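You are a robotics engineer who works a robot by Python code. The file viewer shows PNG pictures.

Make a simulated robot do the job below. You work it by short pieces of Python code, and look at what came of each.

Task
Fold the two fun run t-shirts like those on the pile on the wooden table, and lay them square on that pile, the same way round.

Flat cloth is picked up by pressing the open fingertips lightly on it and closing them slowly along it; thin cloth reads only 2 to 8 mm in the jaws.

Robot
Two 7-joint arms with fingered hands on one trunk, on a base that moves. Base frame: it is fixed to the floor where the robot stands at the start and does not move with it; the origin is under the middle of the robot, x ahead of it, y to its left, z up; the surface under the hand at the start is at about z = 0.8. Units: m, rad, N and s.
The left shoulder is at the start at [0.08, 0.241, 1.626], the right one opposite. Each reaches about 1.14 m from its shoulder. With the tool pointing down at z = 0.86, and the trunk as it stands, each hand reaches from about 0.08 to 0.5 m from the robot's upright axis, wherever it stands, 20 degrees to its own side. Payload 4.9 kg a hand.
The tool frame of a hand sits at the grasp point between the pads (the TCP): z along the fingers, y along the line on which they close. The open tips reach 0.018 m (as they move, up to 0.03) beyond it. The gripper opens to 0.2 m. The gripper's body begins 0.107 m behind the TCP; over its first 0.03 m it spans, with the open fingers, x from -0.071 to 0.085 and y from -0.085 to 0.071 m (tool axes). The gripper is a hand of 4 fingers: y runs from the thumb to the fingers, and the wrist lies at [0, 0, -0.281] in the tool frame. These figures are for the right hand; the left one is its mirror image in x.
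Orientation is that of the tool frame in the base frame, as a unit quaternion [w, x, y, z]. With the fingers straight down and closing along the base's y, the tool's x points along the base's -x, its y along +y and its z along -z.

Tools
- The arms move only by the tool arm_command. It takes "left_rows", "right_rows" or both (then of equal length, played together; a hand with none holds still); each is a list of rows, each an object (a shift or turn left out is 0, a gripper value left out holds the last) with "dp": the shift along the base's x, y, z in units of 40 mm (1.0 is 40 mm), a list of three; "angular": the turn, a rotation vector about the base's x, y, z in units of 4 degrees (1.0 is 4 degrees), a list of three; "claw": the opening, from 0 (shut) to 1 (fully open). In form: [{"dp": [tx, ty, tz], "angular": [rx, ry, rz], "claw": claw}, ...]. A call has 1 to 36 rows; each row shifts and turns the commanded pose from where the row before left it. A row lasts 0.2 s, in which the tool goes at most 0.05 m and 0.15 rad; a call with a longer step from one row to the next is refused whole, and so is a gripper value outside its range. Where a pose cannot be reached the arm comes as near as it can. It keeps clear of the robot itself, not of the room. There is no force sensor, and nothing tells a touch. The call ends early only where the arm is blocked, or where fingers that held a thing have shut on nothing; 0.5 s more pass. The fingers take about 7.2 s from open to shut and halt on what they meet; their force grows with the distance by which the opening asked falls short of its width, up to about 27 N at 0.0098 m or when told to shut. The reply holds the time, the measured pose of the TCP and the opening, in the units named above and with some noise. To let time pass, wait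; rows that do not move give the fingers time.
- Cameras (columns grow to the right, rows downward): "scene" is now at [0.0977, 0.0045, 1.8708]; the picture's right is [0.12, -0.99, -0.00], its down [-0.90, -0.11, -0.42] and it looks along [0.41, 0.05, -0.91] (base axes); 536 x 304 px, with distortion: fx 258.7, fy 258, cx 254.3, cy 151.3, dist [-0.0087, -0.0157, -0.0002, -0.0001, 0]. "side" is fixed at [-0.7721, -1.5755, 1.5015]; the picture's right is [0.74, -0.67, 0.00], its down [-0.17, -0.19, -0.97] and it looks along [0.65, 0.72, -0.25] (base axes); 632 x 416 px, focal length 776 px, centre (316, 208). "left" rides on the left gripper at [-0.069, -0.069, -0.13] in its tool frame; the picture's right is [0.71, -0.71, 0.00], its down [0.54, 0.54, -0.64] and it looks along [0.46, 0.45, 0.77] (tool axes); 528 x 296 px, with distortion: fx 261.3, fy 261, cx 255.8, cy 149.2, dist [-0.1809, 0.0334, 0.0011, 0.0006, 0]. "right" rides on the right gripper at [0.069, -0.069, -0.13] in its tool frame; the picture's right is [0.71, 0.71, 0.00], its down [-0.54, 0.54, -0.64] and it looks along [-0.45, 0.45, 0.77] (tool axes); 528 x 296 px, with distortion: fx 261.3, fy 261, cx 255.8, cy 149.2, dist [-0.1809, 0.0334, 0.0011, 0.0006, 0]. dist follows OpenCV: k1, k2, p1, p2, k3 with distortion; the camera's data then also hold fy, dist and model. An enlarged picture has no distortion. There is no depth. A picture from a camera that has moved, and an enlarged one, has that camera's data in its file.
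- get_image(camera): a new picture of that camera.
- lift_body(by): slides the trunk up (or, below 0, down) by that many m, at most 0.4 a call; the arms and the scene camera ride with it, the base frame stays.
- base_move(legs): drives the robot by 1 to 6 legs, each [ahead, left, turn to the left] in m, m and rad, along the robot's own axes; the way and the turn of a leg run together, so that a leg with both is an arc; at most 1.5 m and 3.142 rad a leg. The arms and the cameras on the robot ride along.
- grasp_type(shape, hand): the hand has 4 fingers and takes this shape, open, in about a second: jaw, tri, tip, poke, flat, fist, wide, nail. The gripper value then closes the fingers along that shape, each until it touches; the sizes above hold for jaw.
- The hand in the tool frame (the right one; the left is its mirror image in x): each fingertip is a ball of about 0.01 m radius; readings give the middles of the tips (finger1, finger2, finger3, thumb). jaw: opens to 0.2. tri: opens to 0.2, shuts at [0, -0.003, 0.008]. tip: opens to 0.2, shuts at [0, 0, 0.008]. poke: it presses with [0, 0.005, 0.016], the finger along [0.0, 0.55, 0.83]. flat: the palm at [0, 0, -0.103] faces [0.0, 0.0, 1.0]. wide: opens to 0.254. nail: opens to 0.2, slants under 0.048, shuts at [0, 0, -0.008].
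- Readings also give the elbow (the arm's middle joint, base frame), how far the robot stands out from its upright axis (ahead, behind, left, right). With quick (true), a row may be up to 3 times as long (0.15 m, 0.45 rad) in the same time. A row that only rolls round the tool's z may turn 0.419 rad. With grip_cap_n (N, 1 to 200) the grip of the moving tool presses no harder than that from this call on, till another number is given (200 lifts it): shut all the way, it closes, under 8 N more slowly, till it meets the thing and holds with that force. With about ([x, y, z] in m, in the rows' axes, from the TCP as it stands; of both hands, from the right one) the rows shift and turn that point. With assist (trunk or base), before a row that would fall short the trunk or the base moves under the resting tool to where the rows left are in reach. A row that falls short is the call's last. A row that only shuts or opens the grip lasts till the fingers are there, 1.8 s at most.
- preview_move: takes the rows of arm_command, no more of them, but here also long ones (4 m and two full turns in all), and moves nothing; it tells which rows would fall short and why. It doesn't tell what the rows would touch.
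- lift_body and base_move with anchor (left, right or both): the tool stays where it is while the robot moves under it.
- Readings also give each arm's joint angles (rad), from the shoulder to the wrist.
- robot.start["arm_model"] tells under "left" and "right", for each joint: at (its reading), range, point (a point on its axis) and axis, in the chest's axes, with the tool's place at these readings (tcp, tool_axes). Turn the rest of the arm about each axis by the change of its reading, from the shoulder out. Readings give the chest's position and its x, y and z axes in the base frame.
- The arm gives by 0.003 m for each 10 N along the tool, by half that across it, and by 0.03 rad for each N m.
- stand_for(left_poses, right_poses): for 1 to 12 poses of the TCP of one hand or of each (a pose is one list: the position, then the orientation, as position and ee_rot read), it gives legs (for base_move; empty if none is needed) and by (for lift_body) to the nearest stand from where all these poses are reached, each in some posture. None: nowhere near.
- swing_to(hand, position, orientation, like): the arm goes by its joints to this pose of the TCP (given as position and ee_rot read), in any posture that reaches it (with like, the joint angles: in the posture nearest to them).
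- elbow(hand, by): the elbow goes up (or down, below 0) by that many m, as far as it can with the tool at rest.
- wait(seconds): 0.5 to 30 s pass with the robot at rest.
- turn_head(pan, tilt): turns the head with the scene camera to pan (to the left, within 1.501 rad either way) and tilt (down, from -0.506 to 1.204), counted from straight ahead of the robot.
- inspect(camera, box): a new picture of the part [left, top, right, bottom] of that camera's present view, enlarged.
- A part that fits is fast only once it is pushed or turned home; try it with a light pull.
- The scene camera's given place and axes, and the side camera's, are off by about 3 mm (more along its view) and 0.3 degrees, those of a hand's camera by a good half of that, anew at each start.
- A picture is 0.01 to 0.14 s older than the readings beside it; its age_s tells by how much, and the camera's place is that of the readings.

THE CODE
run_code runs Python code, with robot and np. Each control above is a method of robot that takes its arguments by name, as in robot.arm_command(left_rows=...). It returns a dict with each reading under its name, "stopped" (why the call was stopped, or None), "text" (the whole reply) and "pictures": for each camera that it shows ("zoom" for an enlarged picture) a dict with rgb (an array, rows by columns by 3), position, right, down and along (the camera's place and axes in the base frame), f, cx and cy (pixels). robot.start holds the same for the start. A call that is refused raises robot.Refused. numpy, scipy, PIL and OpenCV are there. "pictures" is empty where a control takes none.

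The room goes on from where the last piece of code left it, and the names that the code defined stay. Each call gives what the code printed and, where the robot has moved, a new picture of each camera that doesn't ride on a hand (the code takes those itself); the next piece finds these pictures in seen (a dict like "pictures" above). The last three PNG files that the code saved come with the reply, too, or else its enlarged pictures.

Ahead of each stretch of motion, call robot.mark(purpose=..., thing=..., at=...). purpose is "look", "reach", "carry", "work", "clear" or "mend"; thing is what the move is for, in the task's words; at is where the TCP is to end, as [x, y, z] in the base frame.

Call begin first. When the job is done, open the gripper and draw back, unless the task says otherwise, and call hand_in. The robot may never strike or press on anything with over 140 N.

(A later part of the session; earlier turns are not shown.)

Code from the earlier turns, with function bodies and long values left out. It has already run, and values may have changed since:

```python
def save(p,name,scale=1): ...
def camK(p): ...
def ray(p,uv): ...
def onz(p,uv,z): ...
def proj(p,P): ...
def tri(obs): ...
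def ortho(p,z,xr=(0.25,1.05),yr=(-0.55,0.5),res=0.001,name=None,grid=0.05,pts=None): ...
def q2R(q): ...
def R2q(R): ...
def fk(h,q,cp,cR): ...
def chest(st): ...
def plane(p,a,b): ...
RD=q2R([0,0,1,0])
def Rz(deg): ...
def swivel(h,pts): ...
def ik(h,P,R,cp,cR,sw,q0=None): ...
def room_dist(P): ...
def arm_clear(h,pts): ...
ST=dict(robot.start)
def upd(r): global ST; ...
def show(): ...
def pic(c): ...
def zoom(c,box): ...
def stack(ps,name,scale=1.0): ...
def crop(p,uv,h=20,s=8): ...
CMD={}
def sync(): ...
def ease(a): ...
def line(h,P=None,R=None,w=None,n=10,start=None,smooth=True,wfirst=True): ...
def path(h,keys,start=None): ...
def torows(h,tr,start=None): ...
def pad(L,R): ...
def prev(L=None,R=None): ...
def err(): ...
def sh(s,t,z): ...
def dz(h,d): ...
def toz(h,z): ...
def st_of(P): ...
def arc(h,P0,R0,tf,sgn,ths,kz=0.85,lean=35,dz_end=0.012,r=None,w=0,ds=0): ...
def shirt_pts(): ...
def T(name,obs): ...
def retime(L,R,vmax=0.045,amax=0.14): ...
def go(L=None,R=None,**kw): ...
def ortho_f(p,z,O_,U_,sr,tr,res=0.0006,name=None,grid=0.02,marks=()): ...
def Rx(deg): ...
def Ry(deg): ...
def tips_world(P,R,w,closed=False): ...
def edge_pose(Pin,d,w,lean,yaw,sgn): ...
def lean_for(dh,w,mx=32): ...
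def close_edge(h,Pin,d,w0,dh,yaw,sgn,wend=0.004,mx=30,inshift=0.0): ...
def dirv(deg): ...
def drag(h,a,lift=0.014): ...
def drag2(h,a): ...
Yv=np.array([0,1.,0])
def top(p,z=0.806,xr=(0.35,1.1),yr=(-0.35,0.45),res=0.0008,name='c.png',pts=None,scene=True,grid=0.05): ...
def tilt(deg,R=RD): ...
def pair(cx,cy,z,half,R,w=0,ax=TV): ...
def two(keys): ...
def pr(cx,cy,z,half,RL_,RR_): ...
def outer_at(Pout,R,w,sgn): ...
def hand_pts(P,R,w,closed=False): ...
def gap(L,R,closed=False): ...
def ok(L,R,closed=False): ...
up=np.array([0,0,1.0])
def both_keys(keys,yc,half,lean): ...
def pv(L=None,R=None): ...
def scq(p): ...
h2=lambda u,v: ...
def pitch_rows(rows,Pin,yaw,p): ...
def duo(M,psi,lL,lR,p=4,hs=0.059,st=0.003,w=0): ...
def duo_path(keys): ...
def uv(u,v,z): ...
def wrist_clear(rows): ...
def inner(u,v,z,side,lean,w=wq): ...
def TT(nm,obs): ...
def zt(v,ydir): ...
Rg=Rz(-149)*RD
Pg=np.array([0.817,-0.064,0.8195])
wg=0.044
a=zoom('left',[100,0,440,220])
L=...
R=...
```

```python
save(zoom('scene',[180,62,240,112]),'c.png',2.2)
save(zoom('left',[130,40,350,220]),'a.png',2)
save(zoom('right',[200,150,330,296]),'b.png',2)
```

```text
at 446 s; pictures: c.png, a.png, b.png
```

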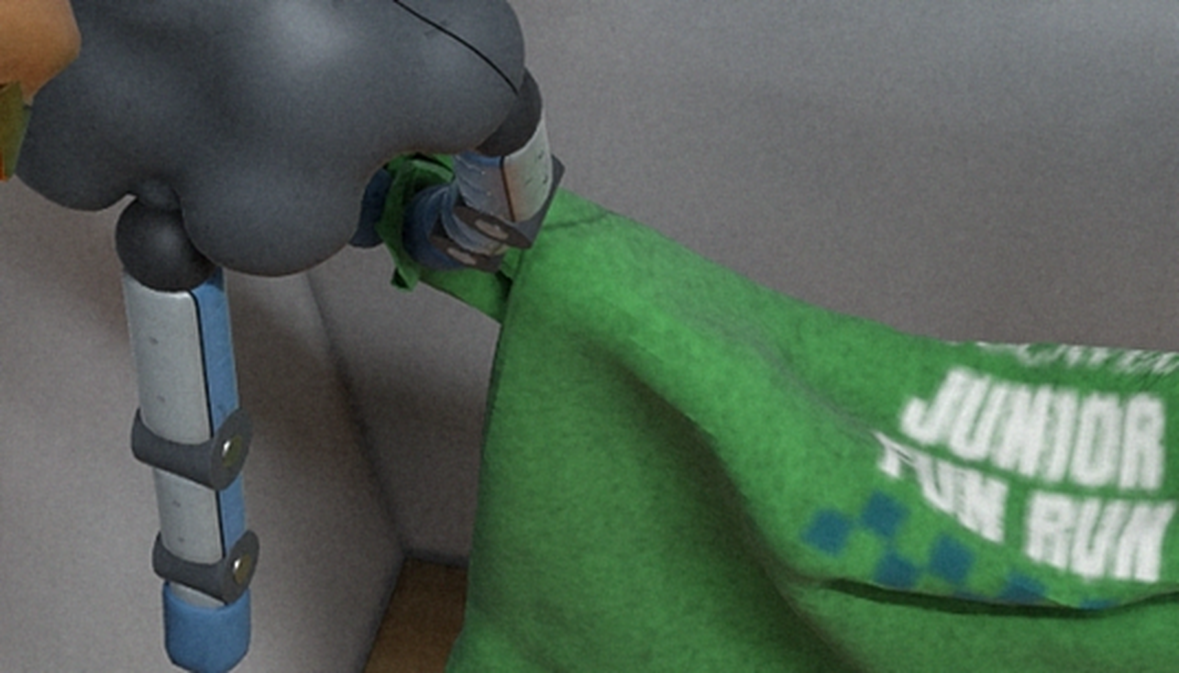

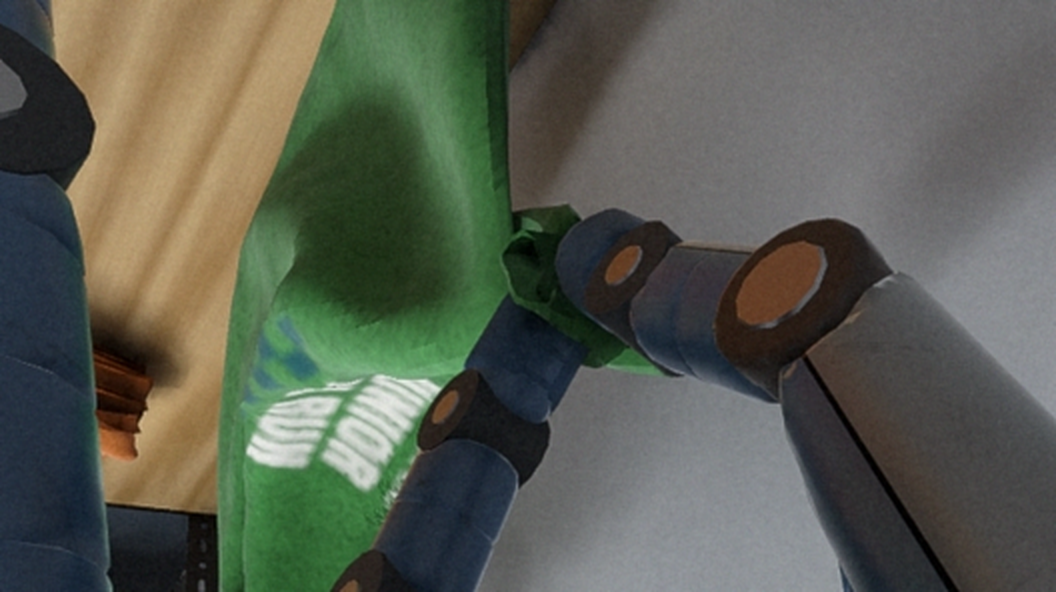

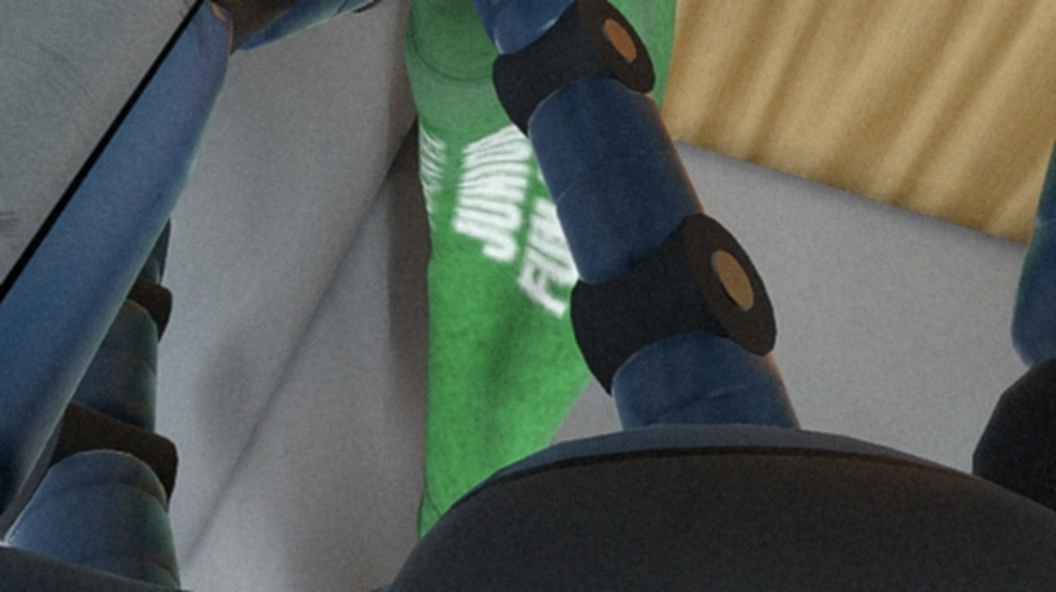

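```python
robot.mark(purpose='carry',thing='green t-shirt, lay face down',at=[0.515,0.24,0.85])
L=path('left',[(6,[0.885,0.24,1.135],tilt(14,Rz(-195)*RD),0),(18,[0.68,0.24,0.975],tilt(5,Rz(-195)*RD),0),(28,[0.515,0.24,0.848],Rz(-195)*RD,0)])
R=path('right',[(6,[0.875,-0.132,1.205],tilt(17,Rz(45)*RD),0),(18,[0.63,-0.133,1.005],tilt(7,Rz(45)*RD),0),(28,[0.435,-0.133,0.848],Rz(45)*RD,0)])
print(wrist_clear(L),wrist_clear(R),max(round(float(np.linalg.norm(l[0]-r[0])),3) for l,r in zip(L,R)))
if ok(L,R,True):
    go(L,R); show(); print(ST['left_fingertips'],ST['right_fingertips'])
    save(zoom('side',[225,180,410,290]),'b.png',2)
    stack([pic('left'),pic('right')],'a.png',1.6)
    top(zoom('scene',[150,85,330,250]),0.808,xr=(0.40,0.95),yr=(-0.22,0.35),res=0.0006,name='c.png',grid=0.02)
```

```text
[0.11, 0.217, 0.667] [0.479, 0.185, 0.294] 0.381
hand gap 0.228 at 13 walls/shelf [0.088 0.06  0.252]
every row is in reach
left fingertips at the last pose, as now bent (base frame): [[0.395, 0.27, 0.844], [0.514, 0.229, 0.838], [0.625, 0.21, 0.842], [0.517, 0.248, 0.839]]
right fingertips at the last pose, as now bent (base frame): [[0.354, -0.214, 0.843], [0.431, -0.126, 0.837], [0.517, -0.05, 0.841], [0.443, -0.14, 0.838]]
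left [0.5145 0.2392 0.8478] w 0.0 zax [ 0. -0. -1.] q [ 1.23 -0.59 -0.39  1.7  -0.23 -1.16 -2.65] elb [0.259, -0.016, 1.332] sw -40 clr [0.142, 0.537, 0.559]
right [ 0.4357 -0.1329  0.8483] w 0.0 zax [-0. -0. -1.] q [-0.24 -0.54 -0.27  1.71 -0.15 -1.19 -1.82] elb [0.124, -0.326, 1.322] sw -26 clr [0.52, 0.583, 0.334]
t 452.3 base [0.2391, -0.0476, 0.001] chest [0.2364, -0.0496, 1.7254]
[[-0.1226, 0.0001, 0.0041], [0.0017, 0.0094, 0.0107], [0.1151, -0.0001, 0.0061], [0.0001, -0.0093, 0.0088]] [[0.1148, 0.0004, 0.006], [-0.0022, 0.0088, 0.0114], [-0.1159, -0.0003, 0.0068], [-0.0007, -0.0099, 0.0101]]
at 452 s; pictures: scene, side, b.png, a.png, c.png
```

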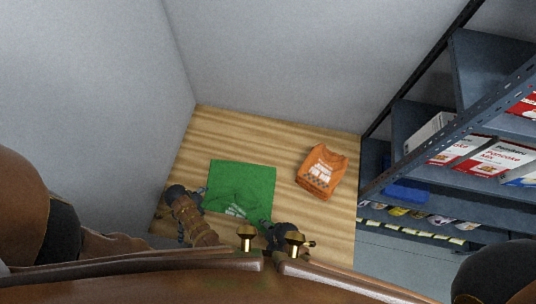

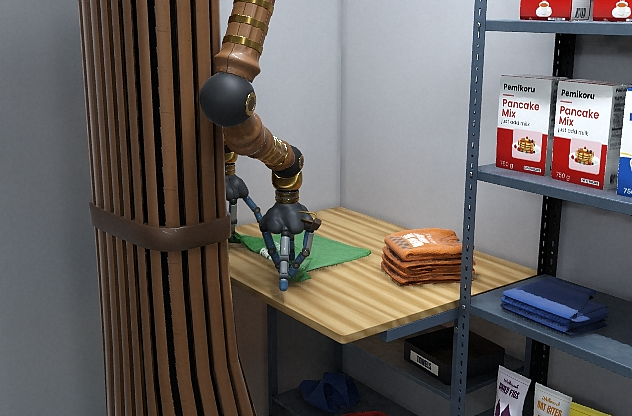

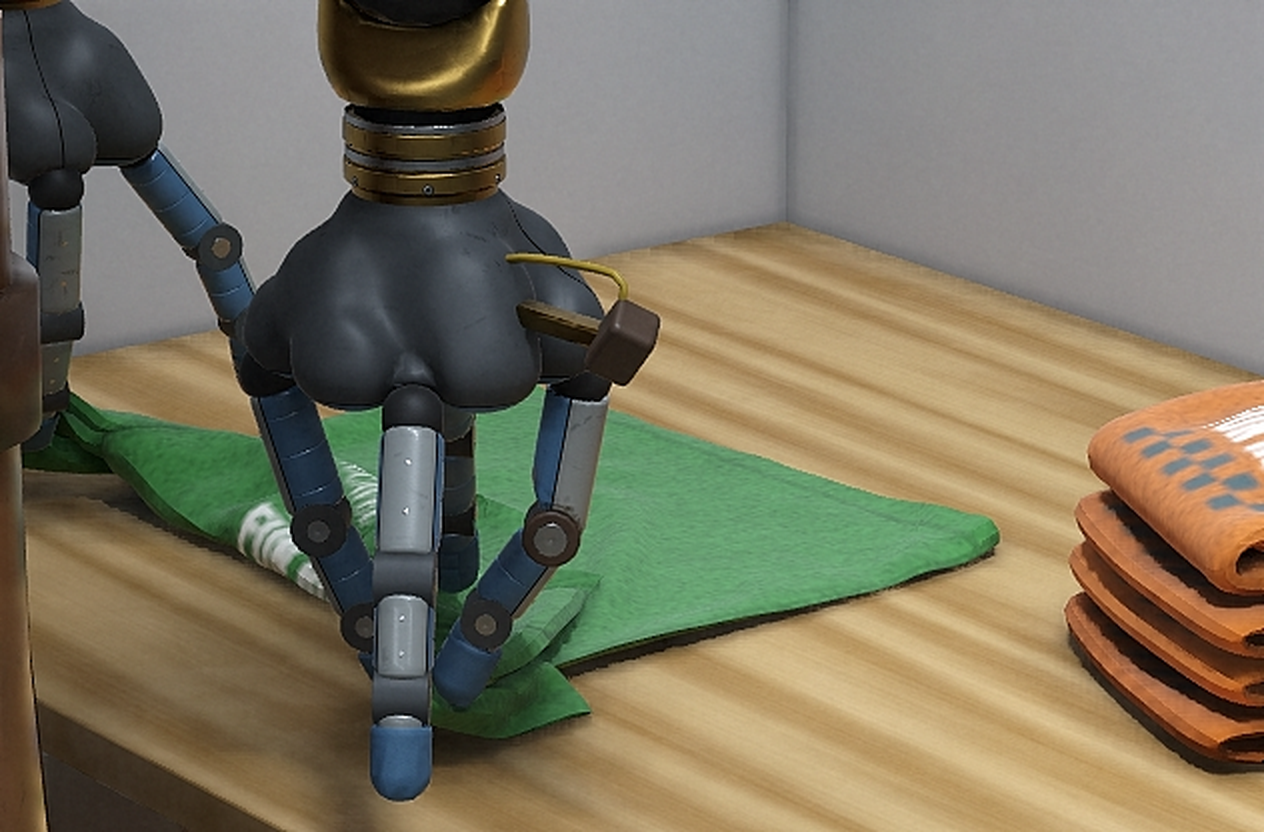

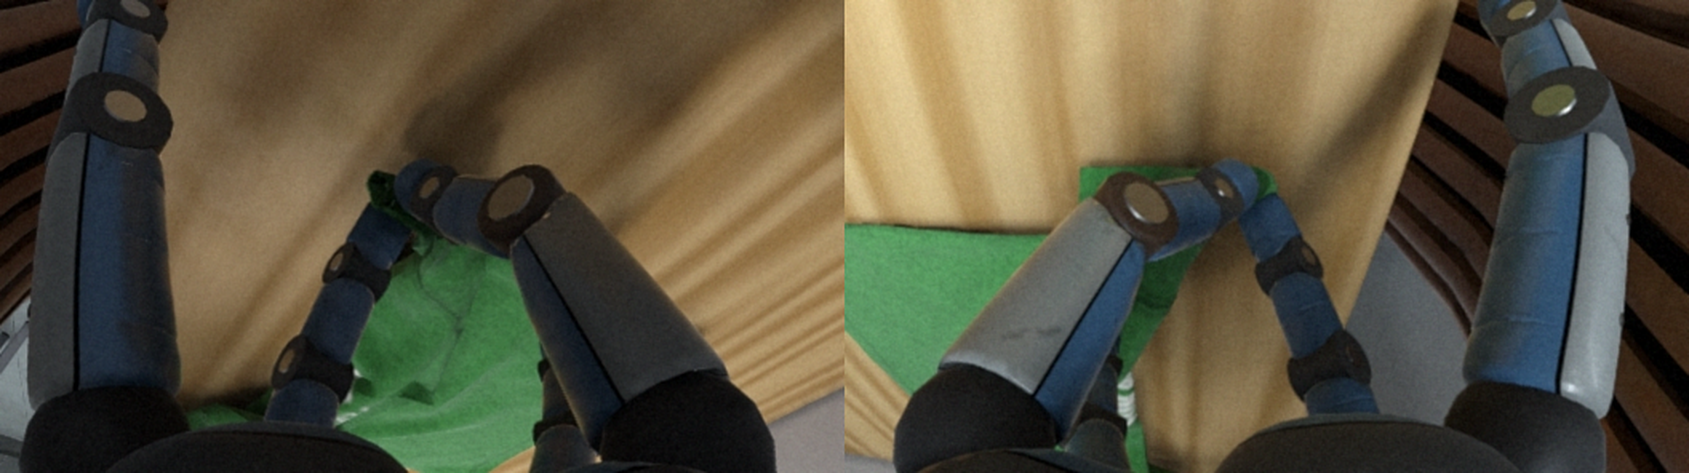

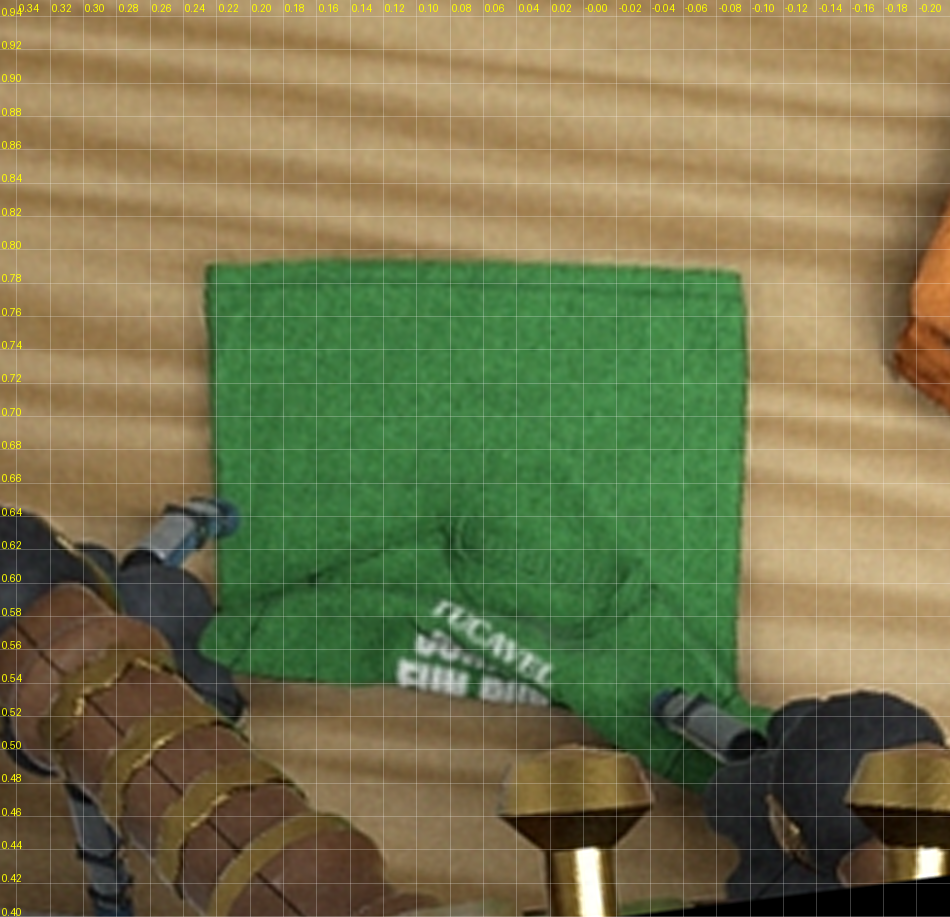

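```python
robot.mark(purpose='reach',thing='green t-shirt, hem corners',at=[0.765,0.22,0.82])
w0=0.040; dh=0.003
PinL=np.array([0.762,0.187,0.8095+dh]); PinR=np.array([0.758,-0.058,0.8095+dh])
PL,RL=edge_pose(PinL,Yv,w0,lean_for(dh,w0),-180,-1); PR,RR=edge_pose(PinR,-Yv,w0,lean_for(dh,w0),0,-1)
print(PL,PR)
L=path('left',[(4,[0.515,0.243,0.846],None,w0),(9,[0.54,0.245,0.90],None,w0),(20,PL+up*0.04,RL,w0)])
R=path('right',[(4,[0.435,-0.136,0.846],None,w0),(9,[0.47,-0.135,0.905],Rz(38)*RD,w0),(20,PR+up*0.04,RR,w0)])
if ok(L,R):
    go(L,R); show()
    a=zoom('left',[100,0,440,220]); b=zoom('right',[88,0,428,220])
    top(a,0.804,xr=(0.68,0.84),yr=(0.12,0.28),res=0.0003,name='a.png',scene=False,grid=0.01,pts=[PinL])
    top(b,0.804,xr=(0.68,0.84),yr=(-0.15,0.01),res=0.0003,name='b.png',scene=False,grid=0.01,pts=[PinR])
    top(zoom('scene',[150,85,330,250]),0.808,xr=(0.40,0.95),yr=(-0.22,0.35),res=0.0006,name='c.png',grid=0.02)
```

```text
[0.762      0.21736248 0.81898999] [ 0.758      -0.08836248  0.81898999]
hand gap 0.174 at 19 walls/shelf [0.115 0.156 0.296]
every row is in reach
left fingertips at the last pose, as now bent (base frame): [[0.638, 0.216, 0.855], [0.763, 0.206, 0.85], [0.876, 0.217, 0.853], [0.761, 0.225, 0.85]]
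right fingertips at the last pose, as now bent (base frame): [[0.643, -0.088, 0.854], [0.76, -0.08, 0.849], [0.874, -0.087, 0.852], [0.758, -0.098, 0.849]]
left [0.7618 0.2162 0.8591] w 0.0397 zax [ 0.   -0.05 -1.  ] q [ 1.33  0.13 -1.42  1.3   0.18 -1.32 -1.53] elb [0.369, 0.244, 1.283] sw 12 clr [0.129, 0.291, 0.66]
right [ 0.7584 -0.088   0.8592] w 0.0406 zax [-0.01  0.05 -1.  ] q [-0.03  0.12 -0.44  1.21  0.1  -1.3  -1.14] elb [0.406, -0.269, 1.286] sw 5 clr [0.46, 0.262, 0.249]
t 458.5 base [0.2391, -0.0476, 0.001] chest [0.2404, -0.048, 1.7255]
at 458 s; pictures: scene, side, a.png, b.png, c.png
```

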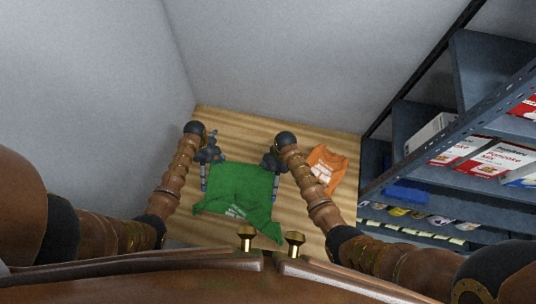

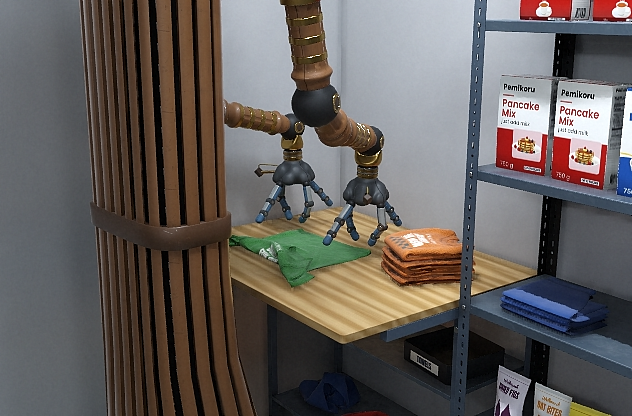

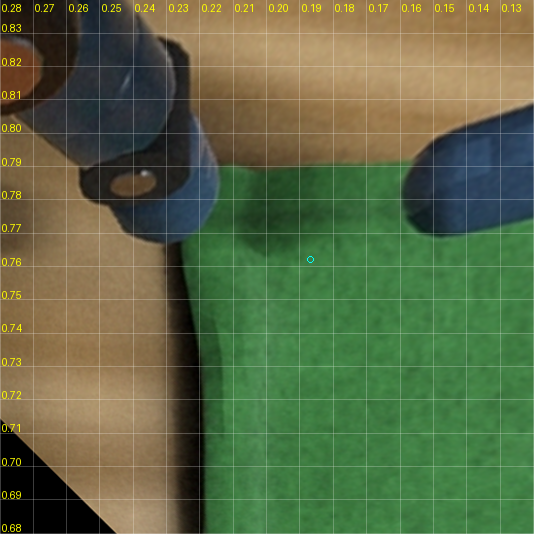

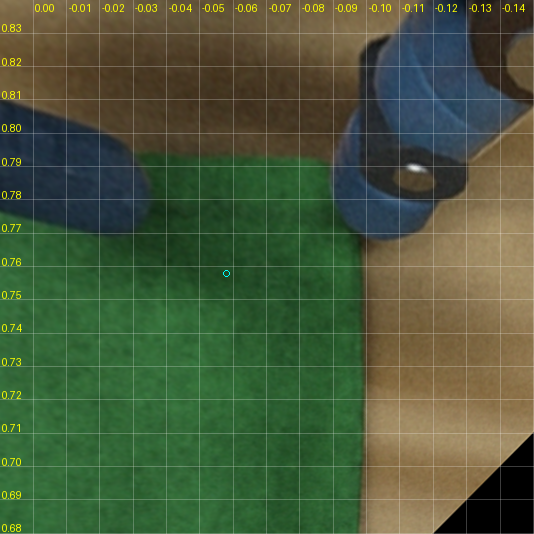

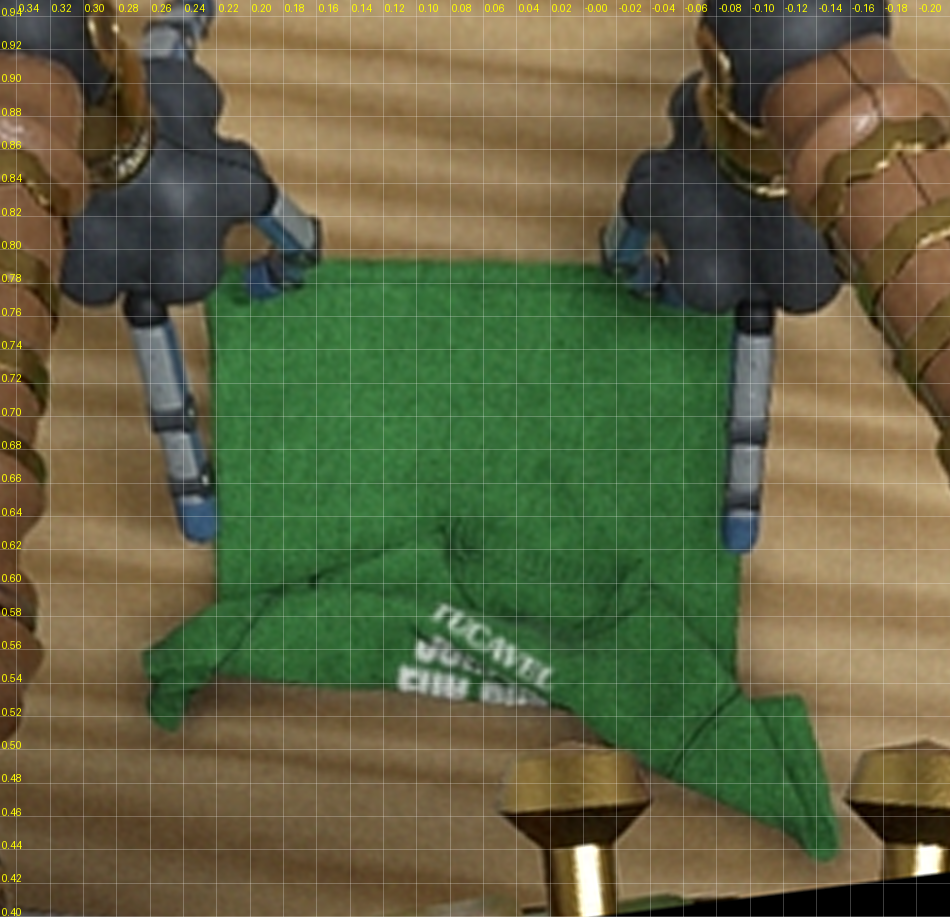

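```python
PinL=np.array([0.766,0.186,0.8095+dh]); PinR=np.array([0.768,-0.060,0.8095+dh])
PL,RL=edge_pose(PinL,Yv,w0,lean_for(dh,w0),-180,-1); PR,RR=edge_pose(PinR,-Yv,w0,lean_for(dh,w0),0,-1)
L=line('left',PL,RL,w0,n=6)+close_edge('left',PinL,Yv,w0,dh,-180,-1)
R=line('right',PR,RR,w0,n=6)+close_edge('right',PinR,-Yv,w0,dh,0,-1)
RLo=lambda ln,t=0: tilt(t,Rz(-180)*RD*Rx(-ln)); RRo=lambda ln,t=0: tilt(t,RD*Rx(-ln))
if ok(L,R):
    go(L,R); print(ST['left_fingertips'],ST['right_fingertips'])
    robot.mark(purpose='work',thing='green t-shirt, spread flat',at=[0.86,0.2,0.83])
    L=line('left',[0.752,0.200,0.875],RLo(7),0,n=6); R=line('right',[0.752,-0.074,0.875],RRo(7),0,n=6)
    if ok(L,R,True):
        go(L,R); print(ST['left_fingertips'],ST['right_fingertips'])
        stack([zoom('left',[130,20,400,200]),zoom('right',[128,20,398,200])],'a.png',1.6)
        save(zoom('side',[225,170,410,290]),'b.png',2)
```

```text
hand gap 0.160 at 11 walls/shelf [0.119 0.145 0.32 ]
every row is in reach
left fingertips at the last pose, as now bent (base frame): [[0.621, 0.199, 0.83], [0.765, 0.167, 0.815], [0.911, 0.2, 0.832], [0.765, 0.227, 0.807]]
right fingertips at the last pose, as now bent (base frame): [[0.622, -0.075, 0.833], [0.768, -0.042, 0.815], [0.914, -0.074, 0.832], [0.768, -0.101, 0.808]]
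[[-0.131, 0.0007, -0.0006], [-0.0004, 0.0071, 0.0113], [0.1273, 0.0004, 0.0014], [0.0001, -0.0114, 0.0107]] [[0.1333, 0.0004, -0.0028], [0.0004, 0.0091, 0.0121], [-0.1335, -0.0005, -0.0036], [0.0001, -0.008, 0.0098]]
hand gap 0.160 at 0 walls/shelf [0.13  0.179 0.327]
every row is in reach
left fingertips at the last pose, as now bent (base frame): [[0.62, 0.199, 0.876], [0.751, 0.191, 0.864], [0.878, 0.2, 0.874], [0.751, 0.209, 0.863]]
right fingertips at the last pose, as now bent (base frame): [[0.619, -0.075, 0.879], [0.752, -0.063, 0.865], [0.885, -0.074, 0.879], [0.752, -0.081, 0.866]]
[[-0.1149, 0.0, 0.0058], [-0.0004, 0.0071, 0.0113], [0.1289, -0.0005, 0.0002], [0.0001, -0.0114, 0.0107]] [[0.115, 0.0004, 0.0065], [0.0, 0.0103, 0.0117], [-0.1164, 0.0, 0.0062], [-0.0002, -0.0073, 0.0089]]
at 465 s; pictures: scene, side, a.png, b.png
```

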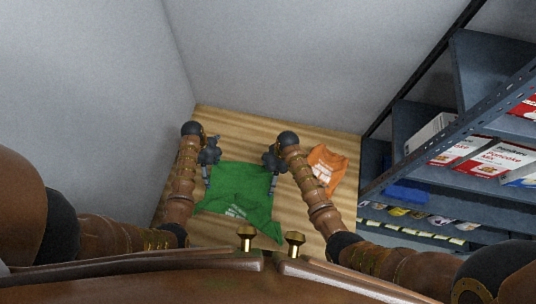

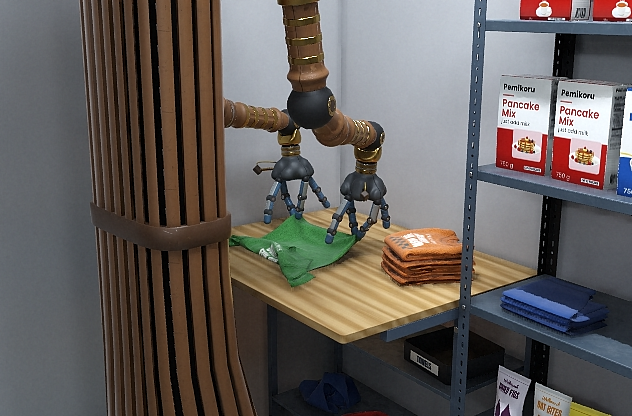

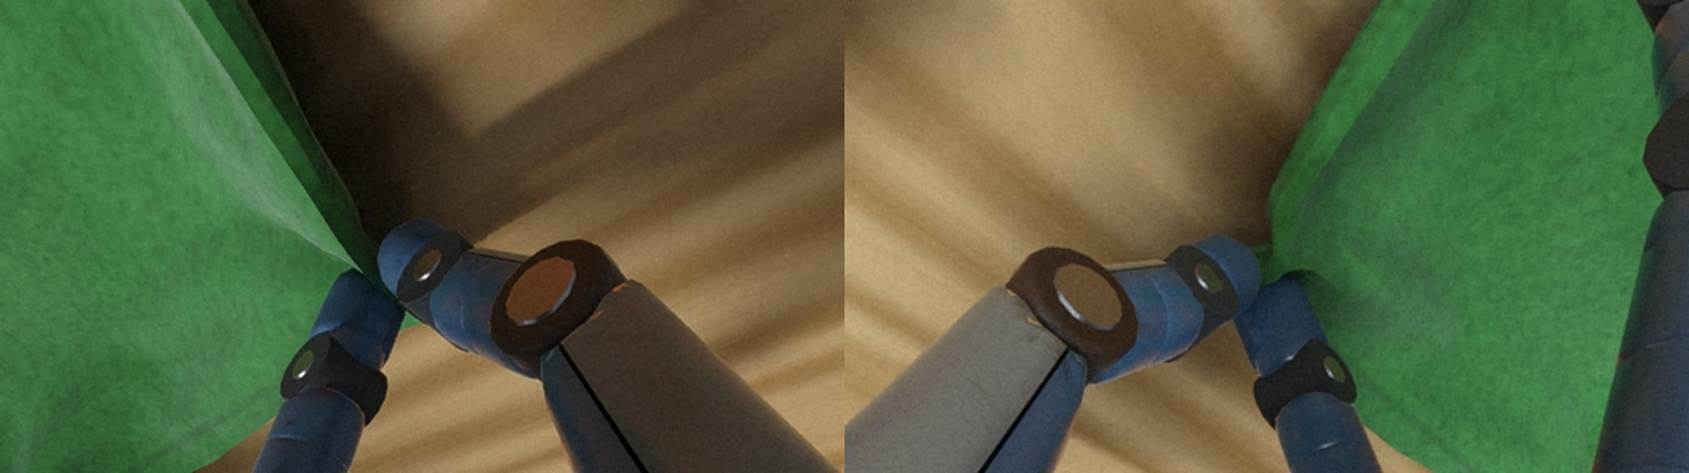

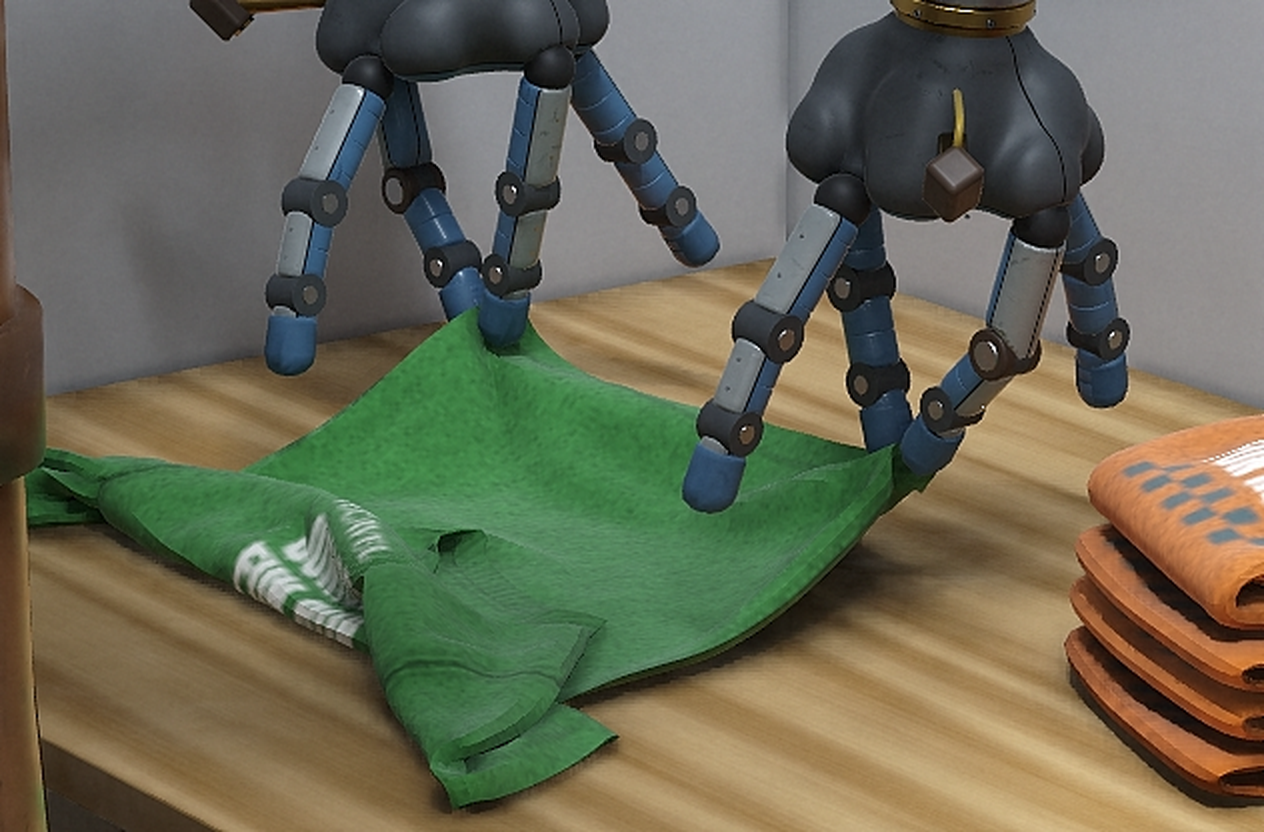

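```python
def hem_path(keys,yc=0.063,hs=0.135):
    return path('left',[(n,[x,yc+hs,z],RLo(ln,t),0) for n,x,z,ln,t in keys]),path('right',[(n,[x,yc-hs,z],RRo(ln,t),0) for n,x,z,ln,t in keys])
L,R=hem_path([(5,0.695,0.98,7,0),(10,0.60,1.07,7,0),(16,0.525,1.135,7,0)])
if ok(L,R,True):
    go(L,R); show()
    save(zoom('side',[205,130,405,300]),'b.png',2)
    stack([pic('left'),pic('right')],'a.png',1.6)
    save(zoom('scene',[150,140,330,260]),'c.png',2.2)
```

```text
hand gap 0.158 at 4 walls/shelf [0.131 0.197 0.323]
every row is in reach
left fingertips at the last pose, as now bent (base frame): [[0.409, 0.196, 1.129], [0.524, 0.189, 1.124], [0.653, 0.198, 1.135], [0.524, 0.207, 1.123]]
right fingertips at the last pose, as now bent (base frame): [[0.41, -0.071, 1.129], [0.525, -0.06, 1.125], [0.641, -0.071, 1.129], [0.525, -0.078, 1.126]]
left [0.5238 0.197  1.1351] w 0.0 zax [ 0.   -0.13 -0.99] q [ 1.35 -0.78 -0.61  2.44 -0.34 -1.84 -2.52] elb [0.274, -0.097, 1.384] sw -46 clr [0.148, 0.529, 0.49]
right [ 0.5252 -0.0724  1.1354] w 0.0 zax [-0.01  0.12 -0.99] q [-0.09 -0.42 -0.46  2.33 -0.07 -1.9  -1.09] elb [0.169, -0.285, 1.301] sw -15 clr [0.485, 0.496, 0.334]
t 469.2 base [0.2391, -0.0476, 0.001] chest [0.2372, -0.0497, 1.7252]
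at 471 s; pictures: scene, side, b.png, a.png, c.png
```

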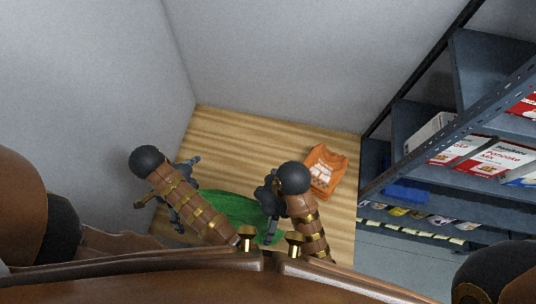

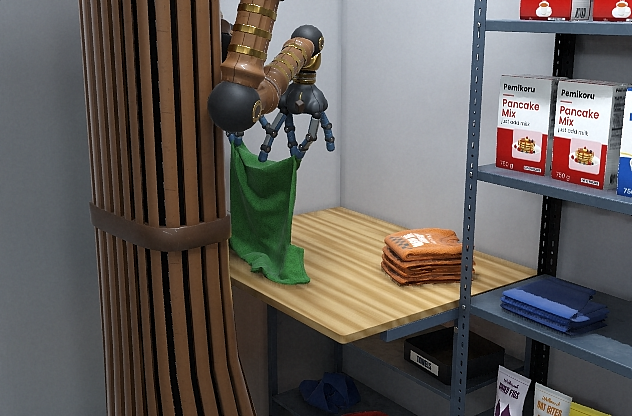

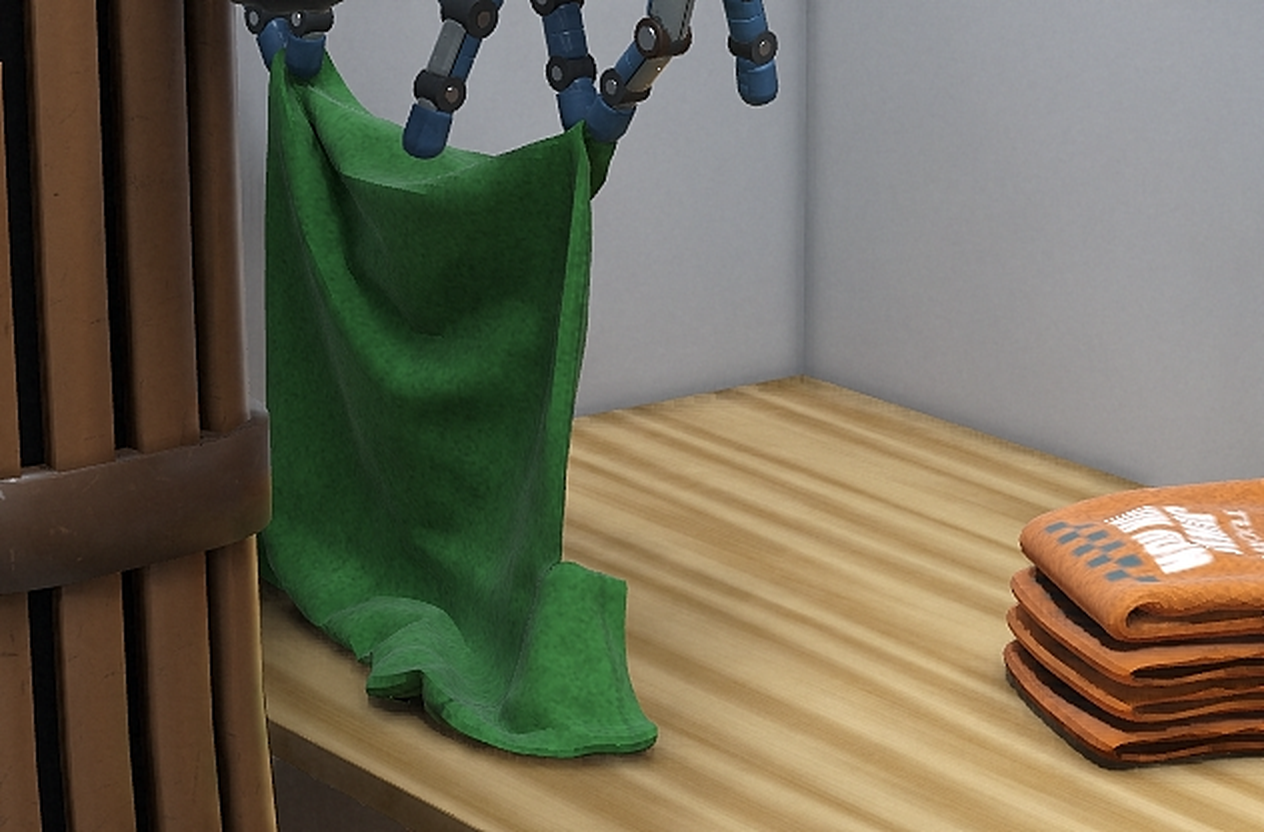

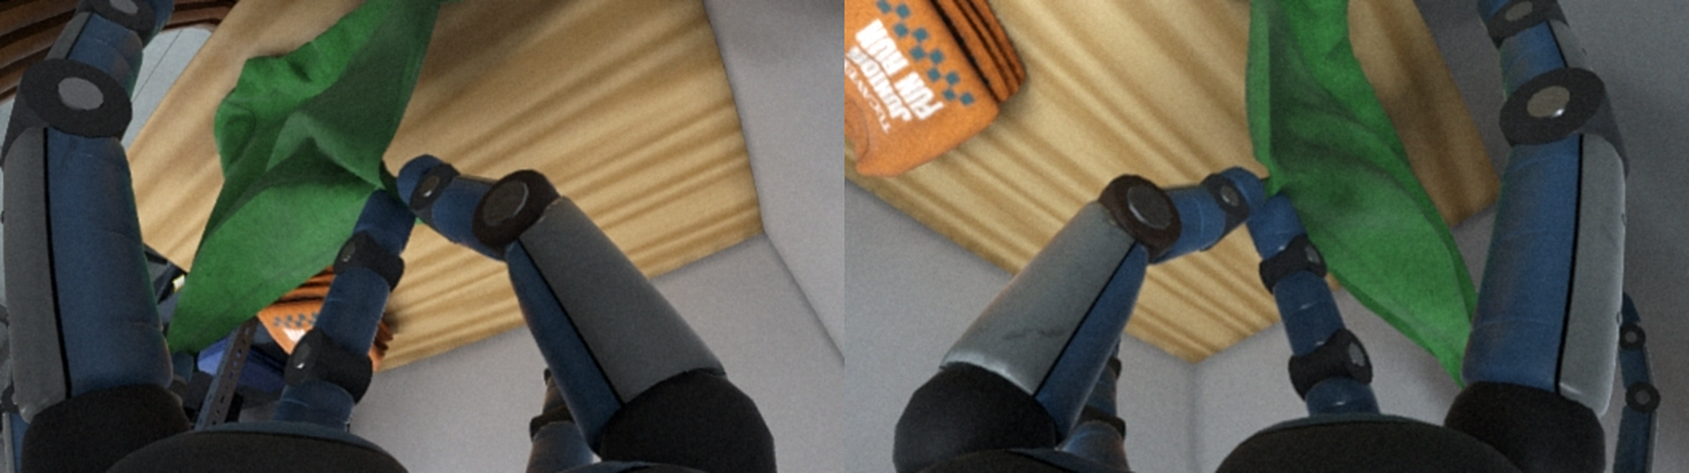

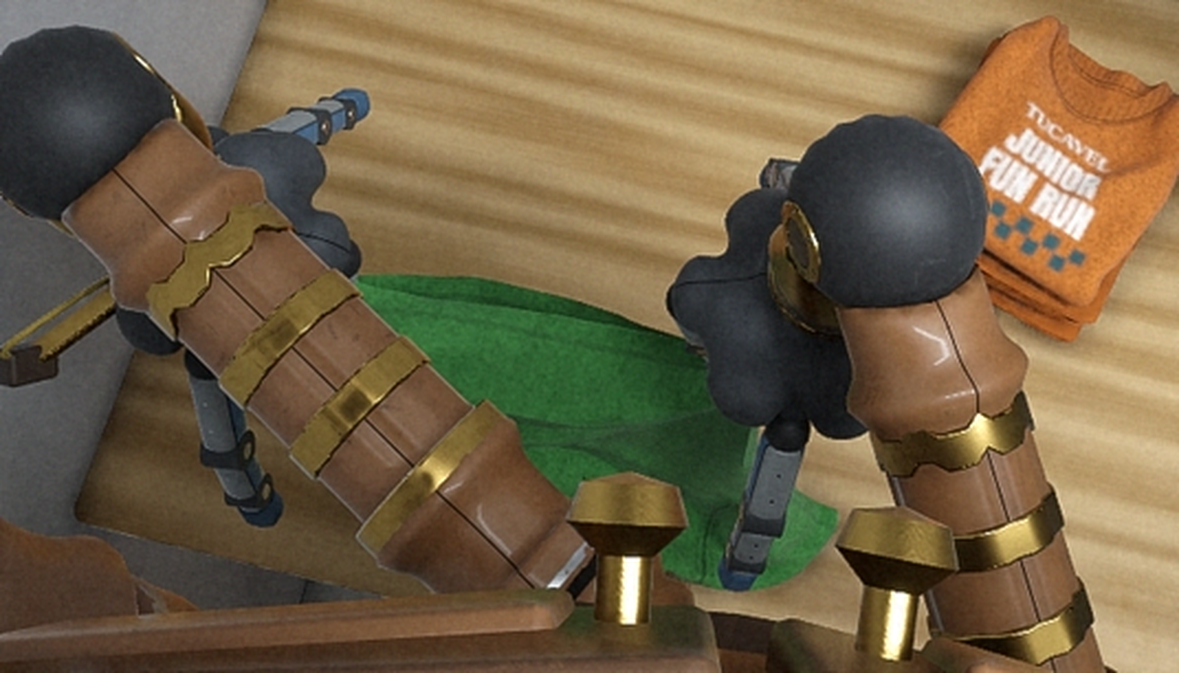

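```python
L,R=hem_path([(7,0.63,1.075,7,0),(15,0.755,0.945,7,0),(23,0.845,0.845,7,2)],yc=0.069,hs=0.137)
if ok(L,R,True):
    go(L,R); show()
    save(zoom('side',[215,180,410,295]),'b.png',2)
    stack([pic('left'),pic('right')],'a.png',1.6)
    top(zoom('scene',[150,85,330,255]),0.806,xr=(0.38,0.95),yr=(-0.22,0.36),res=0.0006,name='c.png',grid=0.02)
```

```text
hand gap 0.158 at 0 walls/shelf [0.116 0.101 0.327]
every row is in reach
left fingertips at the last pose, as now bent (base frame): [[0.729, 0.204, 0.835], [0.845, 0.197, 0.834], [0.973, 0.206, 0.849], [0.845, 0.214, 0.833]]
right fingertips at the last pose, as now bent (base frame): [[0.73, -0.067, 0.835], [0.845, -0.056, 0.835], [0.961, -0.067, 0.843], [0.845, -0.073, 0.837]]
left [0.8438 0.205  0.8449] w 0.0 zax [ 0.04 -0.13 -0.99] q [ 0.83  0.4  -1.25  1.01  0.54 -1.11 -1.4 ] elb [0.468, 0.304, 1.319] sw 34 clr [0.064, 0.22, 0.681]
right [ 0.8447 -0.0675  0.8453] w 0.0 zax [ 0.03  0.12 -0.99] q [-0.09  0.34 -0.43  0.88  0.25 -1.12 -1.18] elb [0.497, -0.256, 1.316] sw 12 clr [0.453, 0.187, 0.22]
t 479.4 base [0.2391, -0.0476, 0.001] chest [0.2419, -0.0475, 1.7256]
at 480 s; pictures: scene, side, b.png, a.png, c.png
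```

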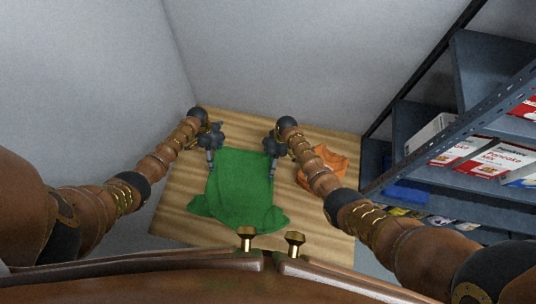

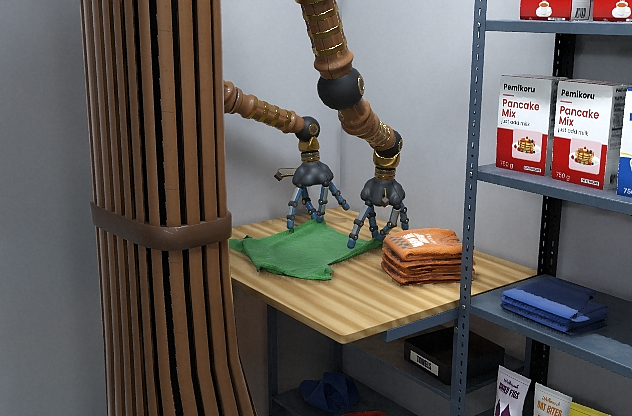

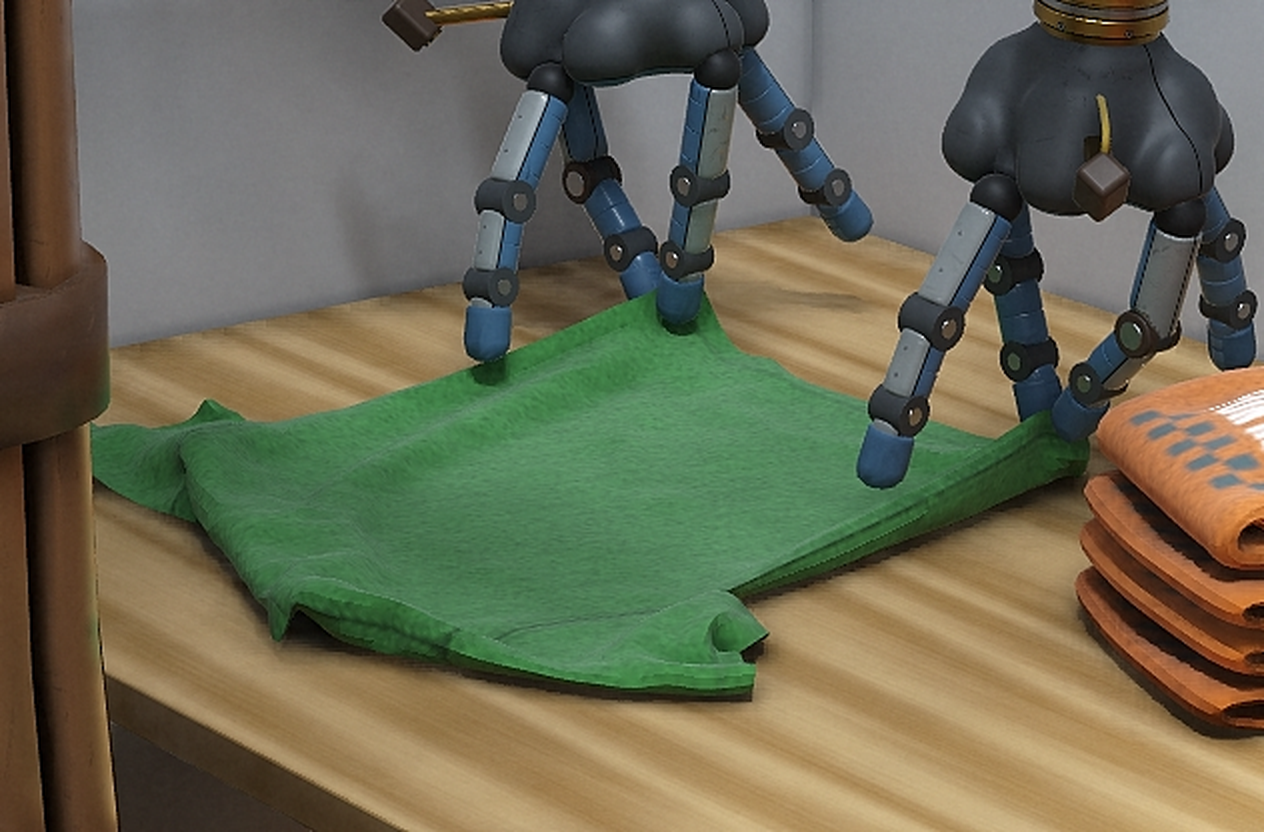

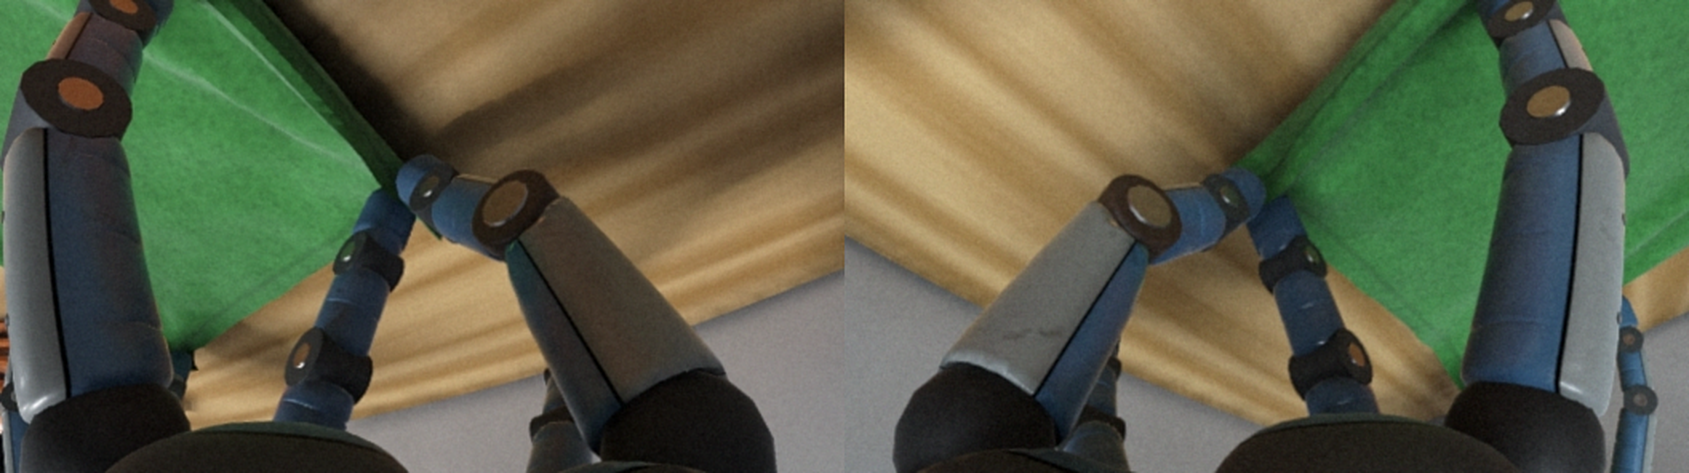

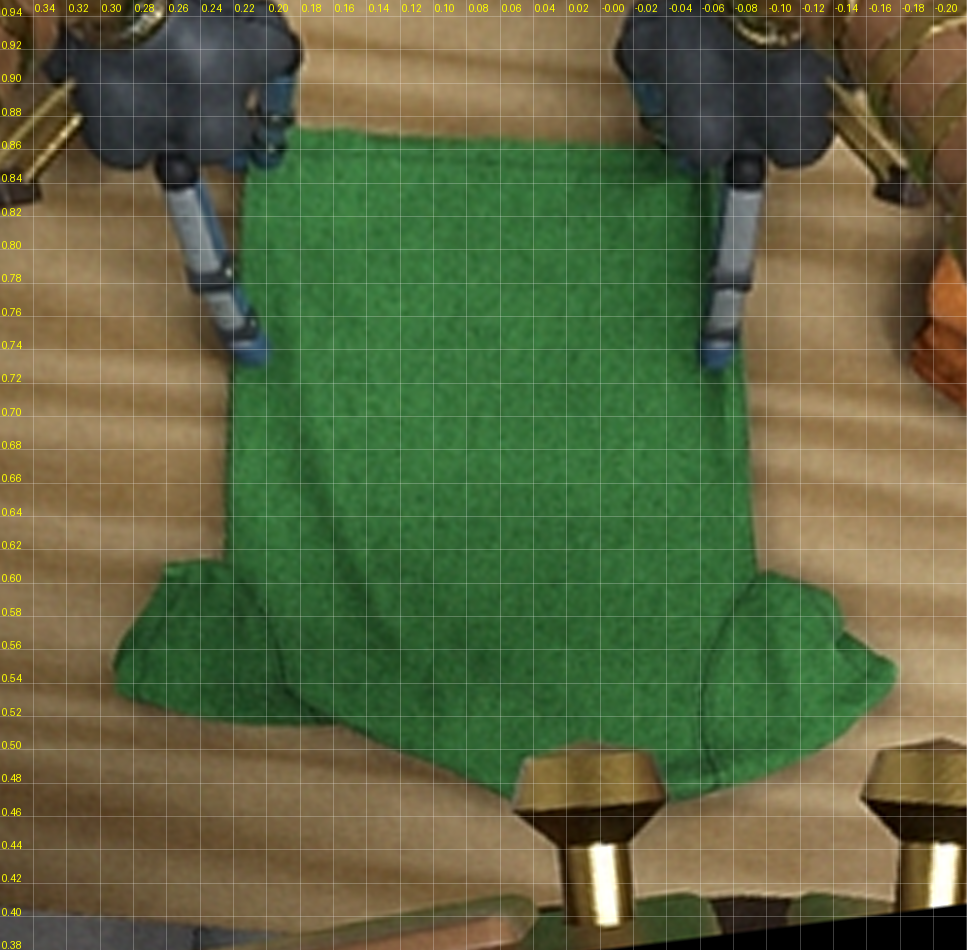

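```python
robot.mark(purpose='mend',thing='green t-shirt, tucked-under shoulder',at=[0.31,0.2,1.07])
r=upd(robot.elbow(hand='left',by=-0.04)); sync(); CMD['left'][2]=0; CMD['right'][2]=0; show()
L,R=hem_path([(7,0.775,1.03,7,8),(16,0.715,1.255,7,23)],yc=0.069,hs=0.136)
print(ok(L,R,True))
```

```text
left [0.844  0.2048 0.8452] w 0.0 zax [ 0.03 -0.13 -0.99] q [ 0.59  0.28 -0.74  1.01  0.33 -1.18 -1.55] elb [0.457, 0.254, 1.305] sw 16 clr [0.114, 0.219, 0.671]
right [ 0.8446 -0.0678  0.8454] w 0.0 zax [ 0.03  0.12 -0.99] q [-0.09  0.33 -0.43  0.89  0.25 -1.12 -1.18] elb [0.496, -0.256, 1.316] sw 12 clr [0.454, 0.188, 0.22]
t 481.1 base [0.2391, -0.0476, 0.001] chest [0.2419, -0.0479, 1.7258]
hand gap 0.160 at 6 walls/shelf [0.117 0.105 0.328]
every row is in reach
left fingertips at the last pose, as now bent (base frame): [[0.612, 0.205, 1.204], [0.719, 0.197, 1.245], [0.834, 0.205, 1.305], [0.72, 0.214, 1.244]]
right fingertips at the last pose, as now bent (base frame): [[0.612, -0.066, 1.204], [0.719, -0.055, 1.244], [0.824, -0.066, 1.295], [0.719, -0.072, 1.247]]
True
at 481 s; pictures: scene, side
```

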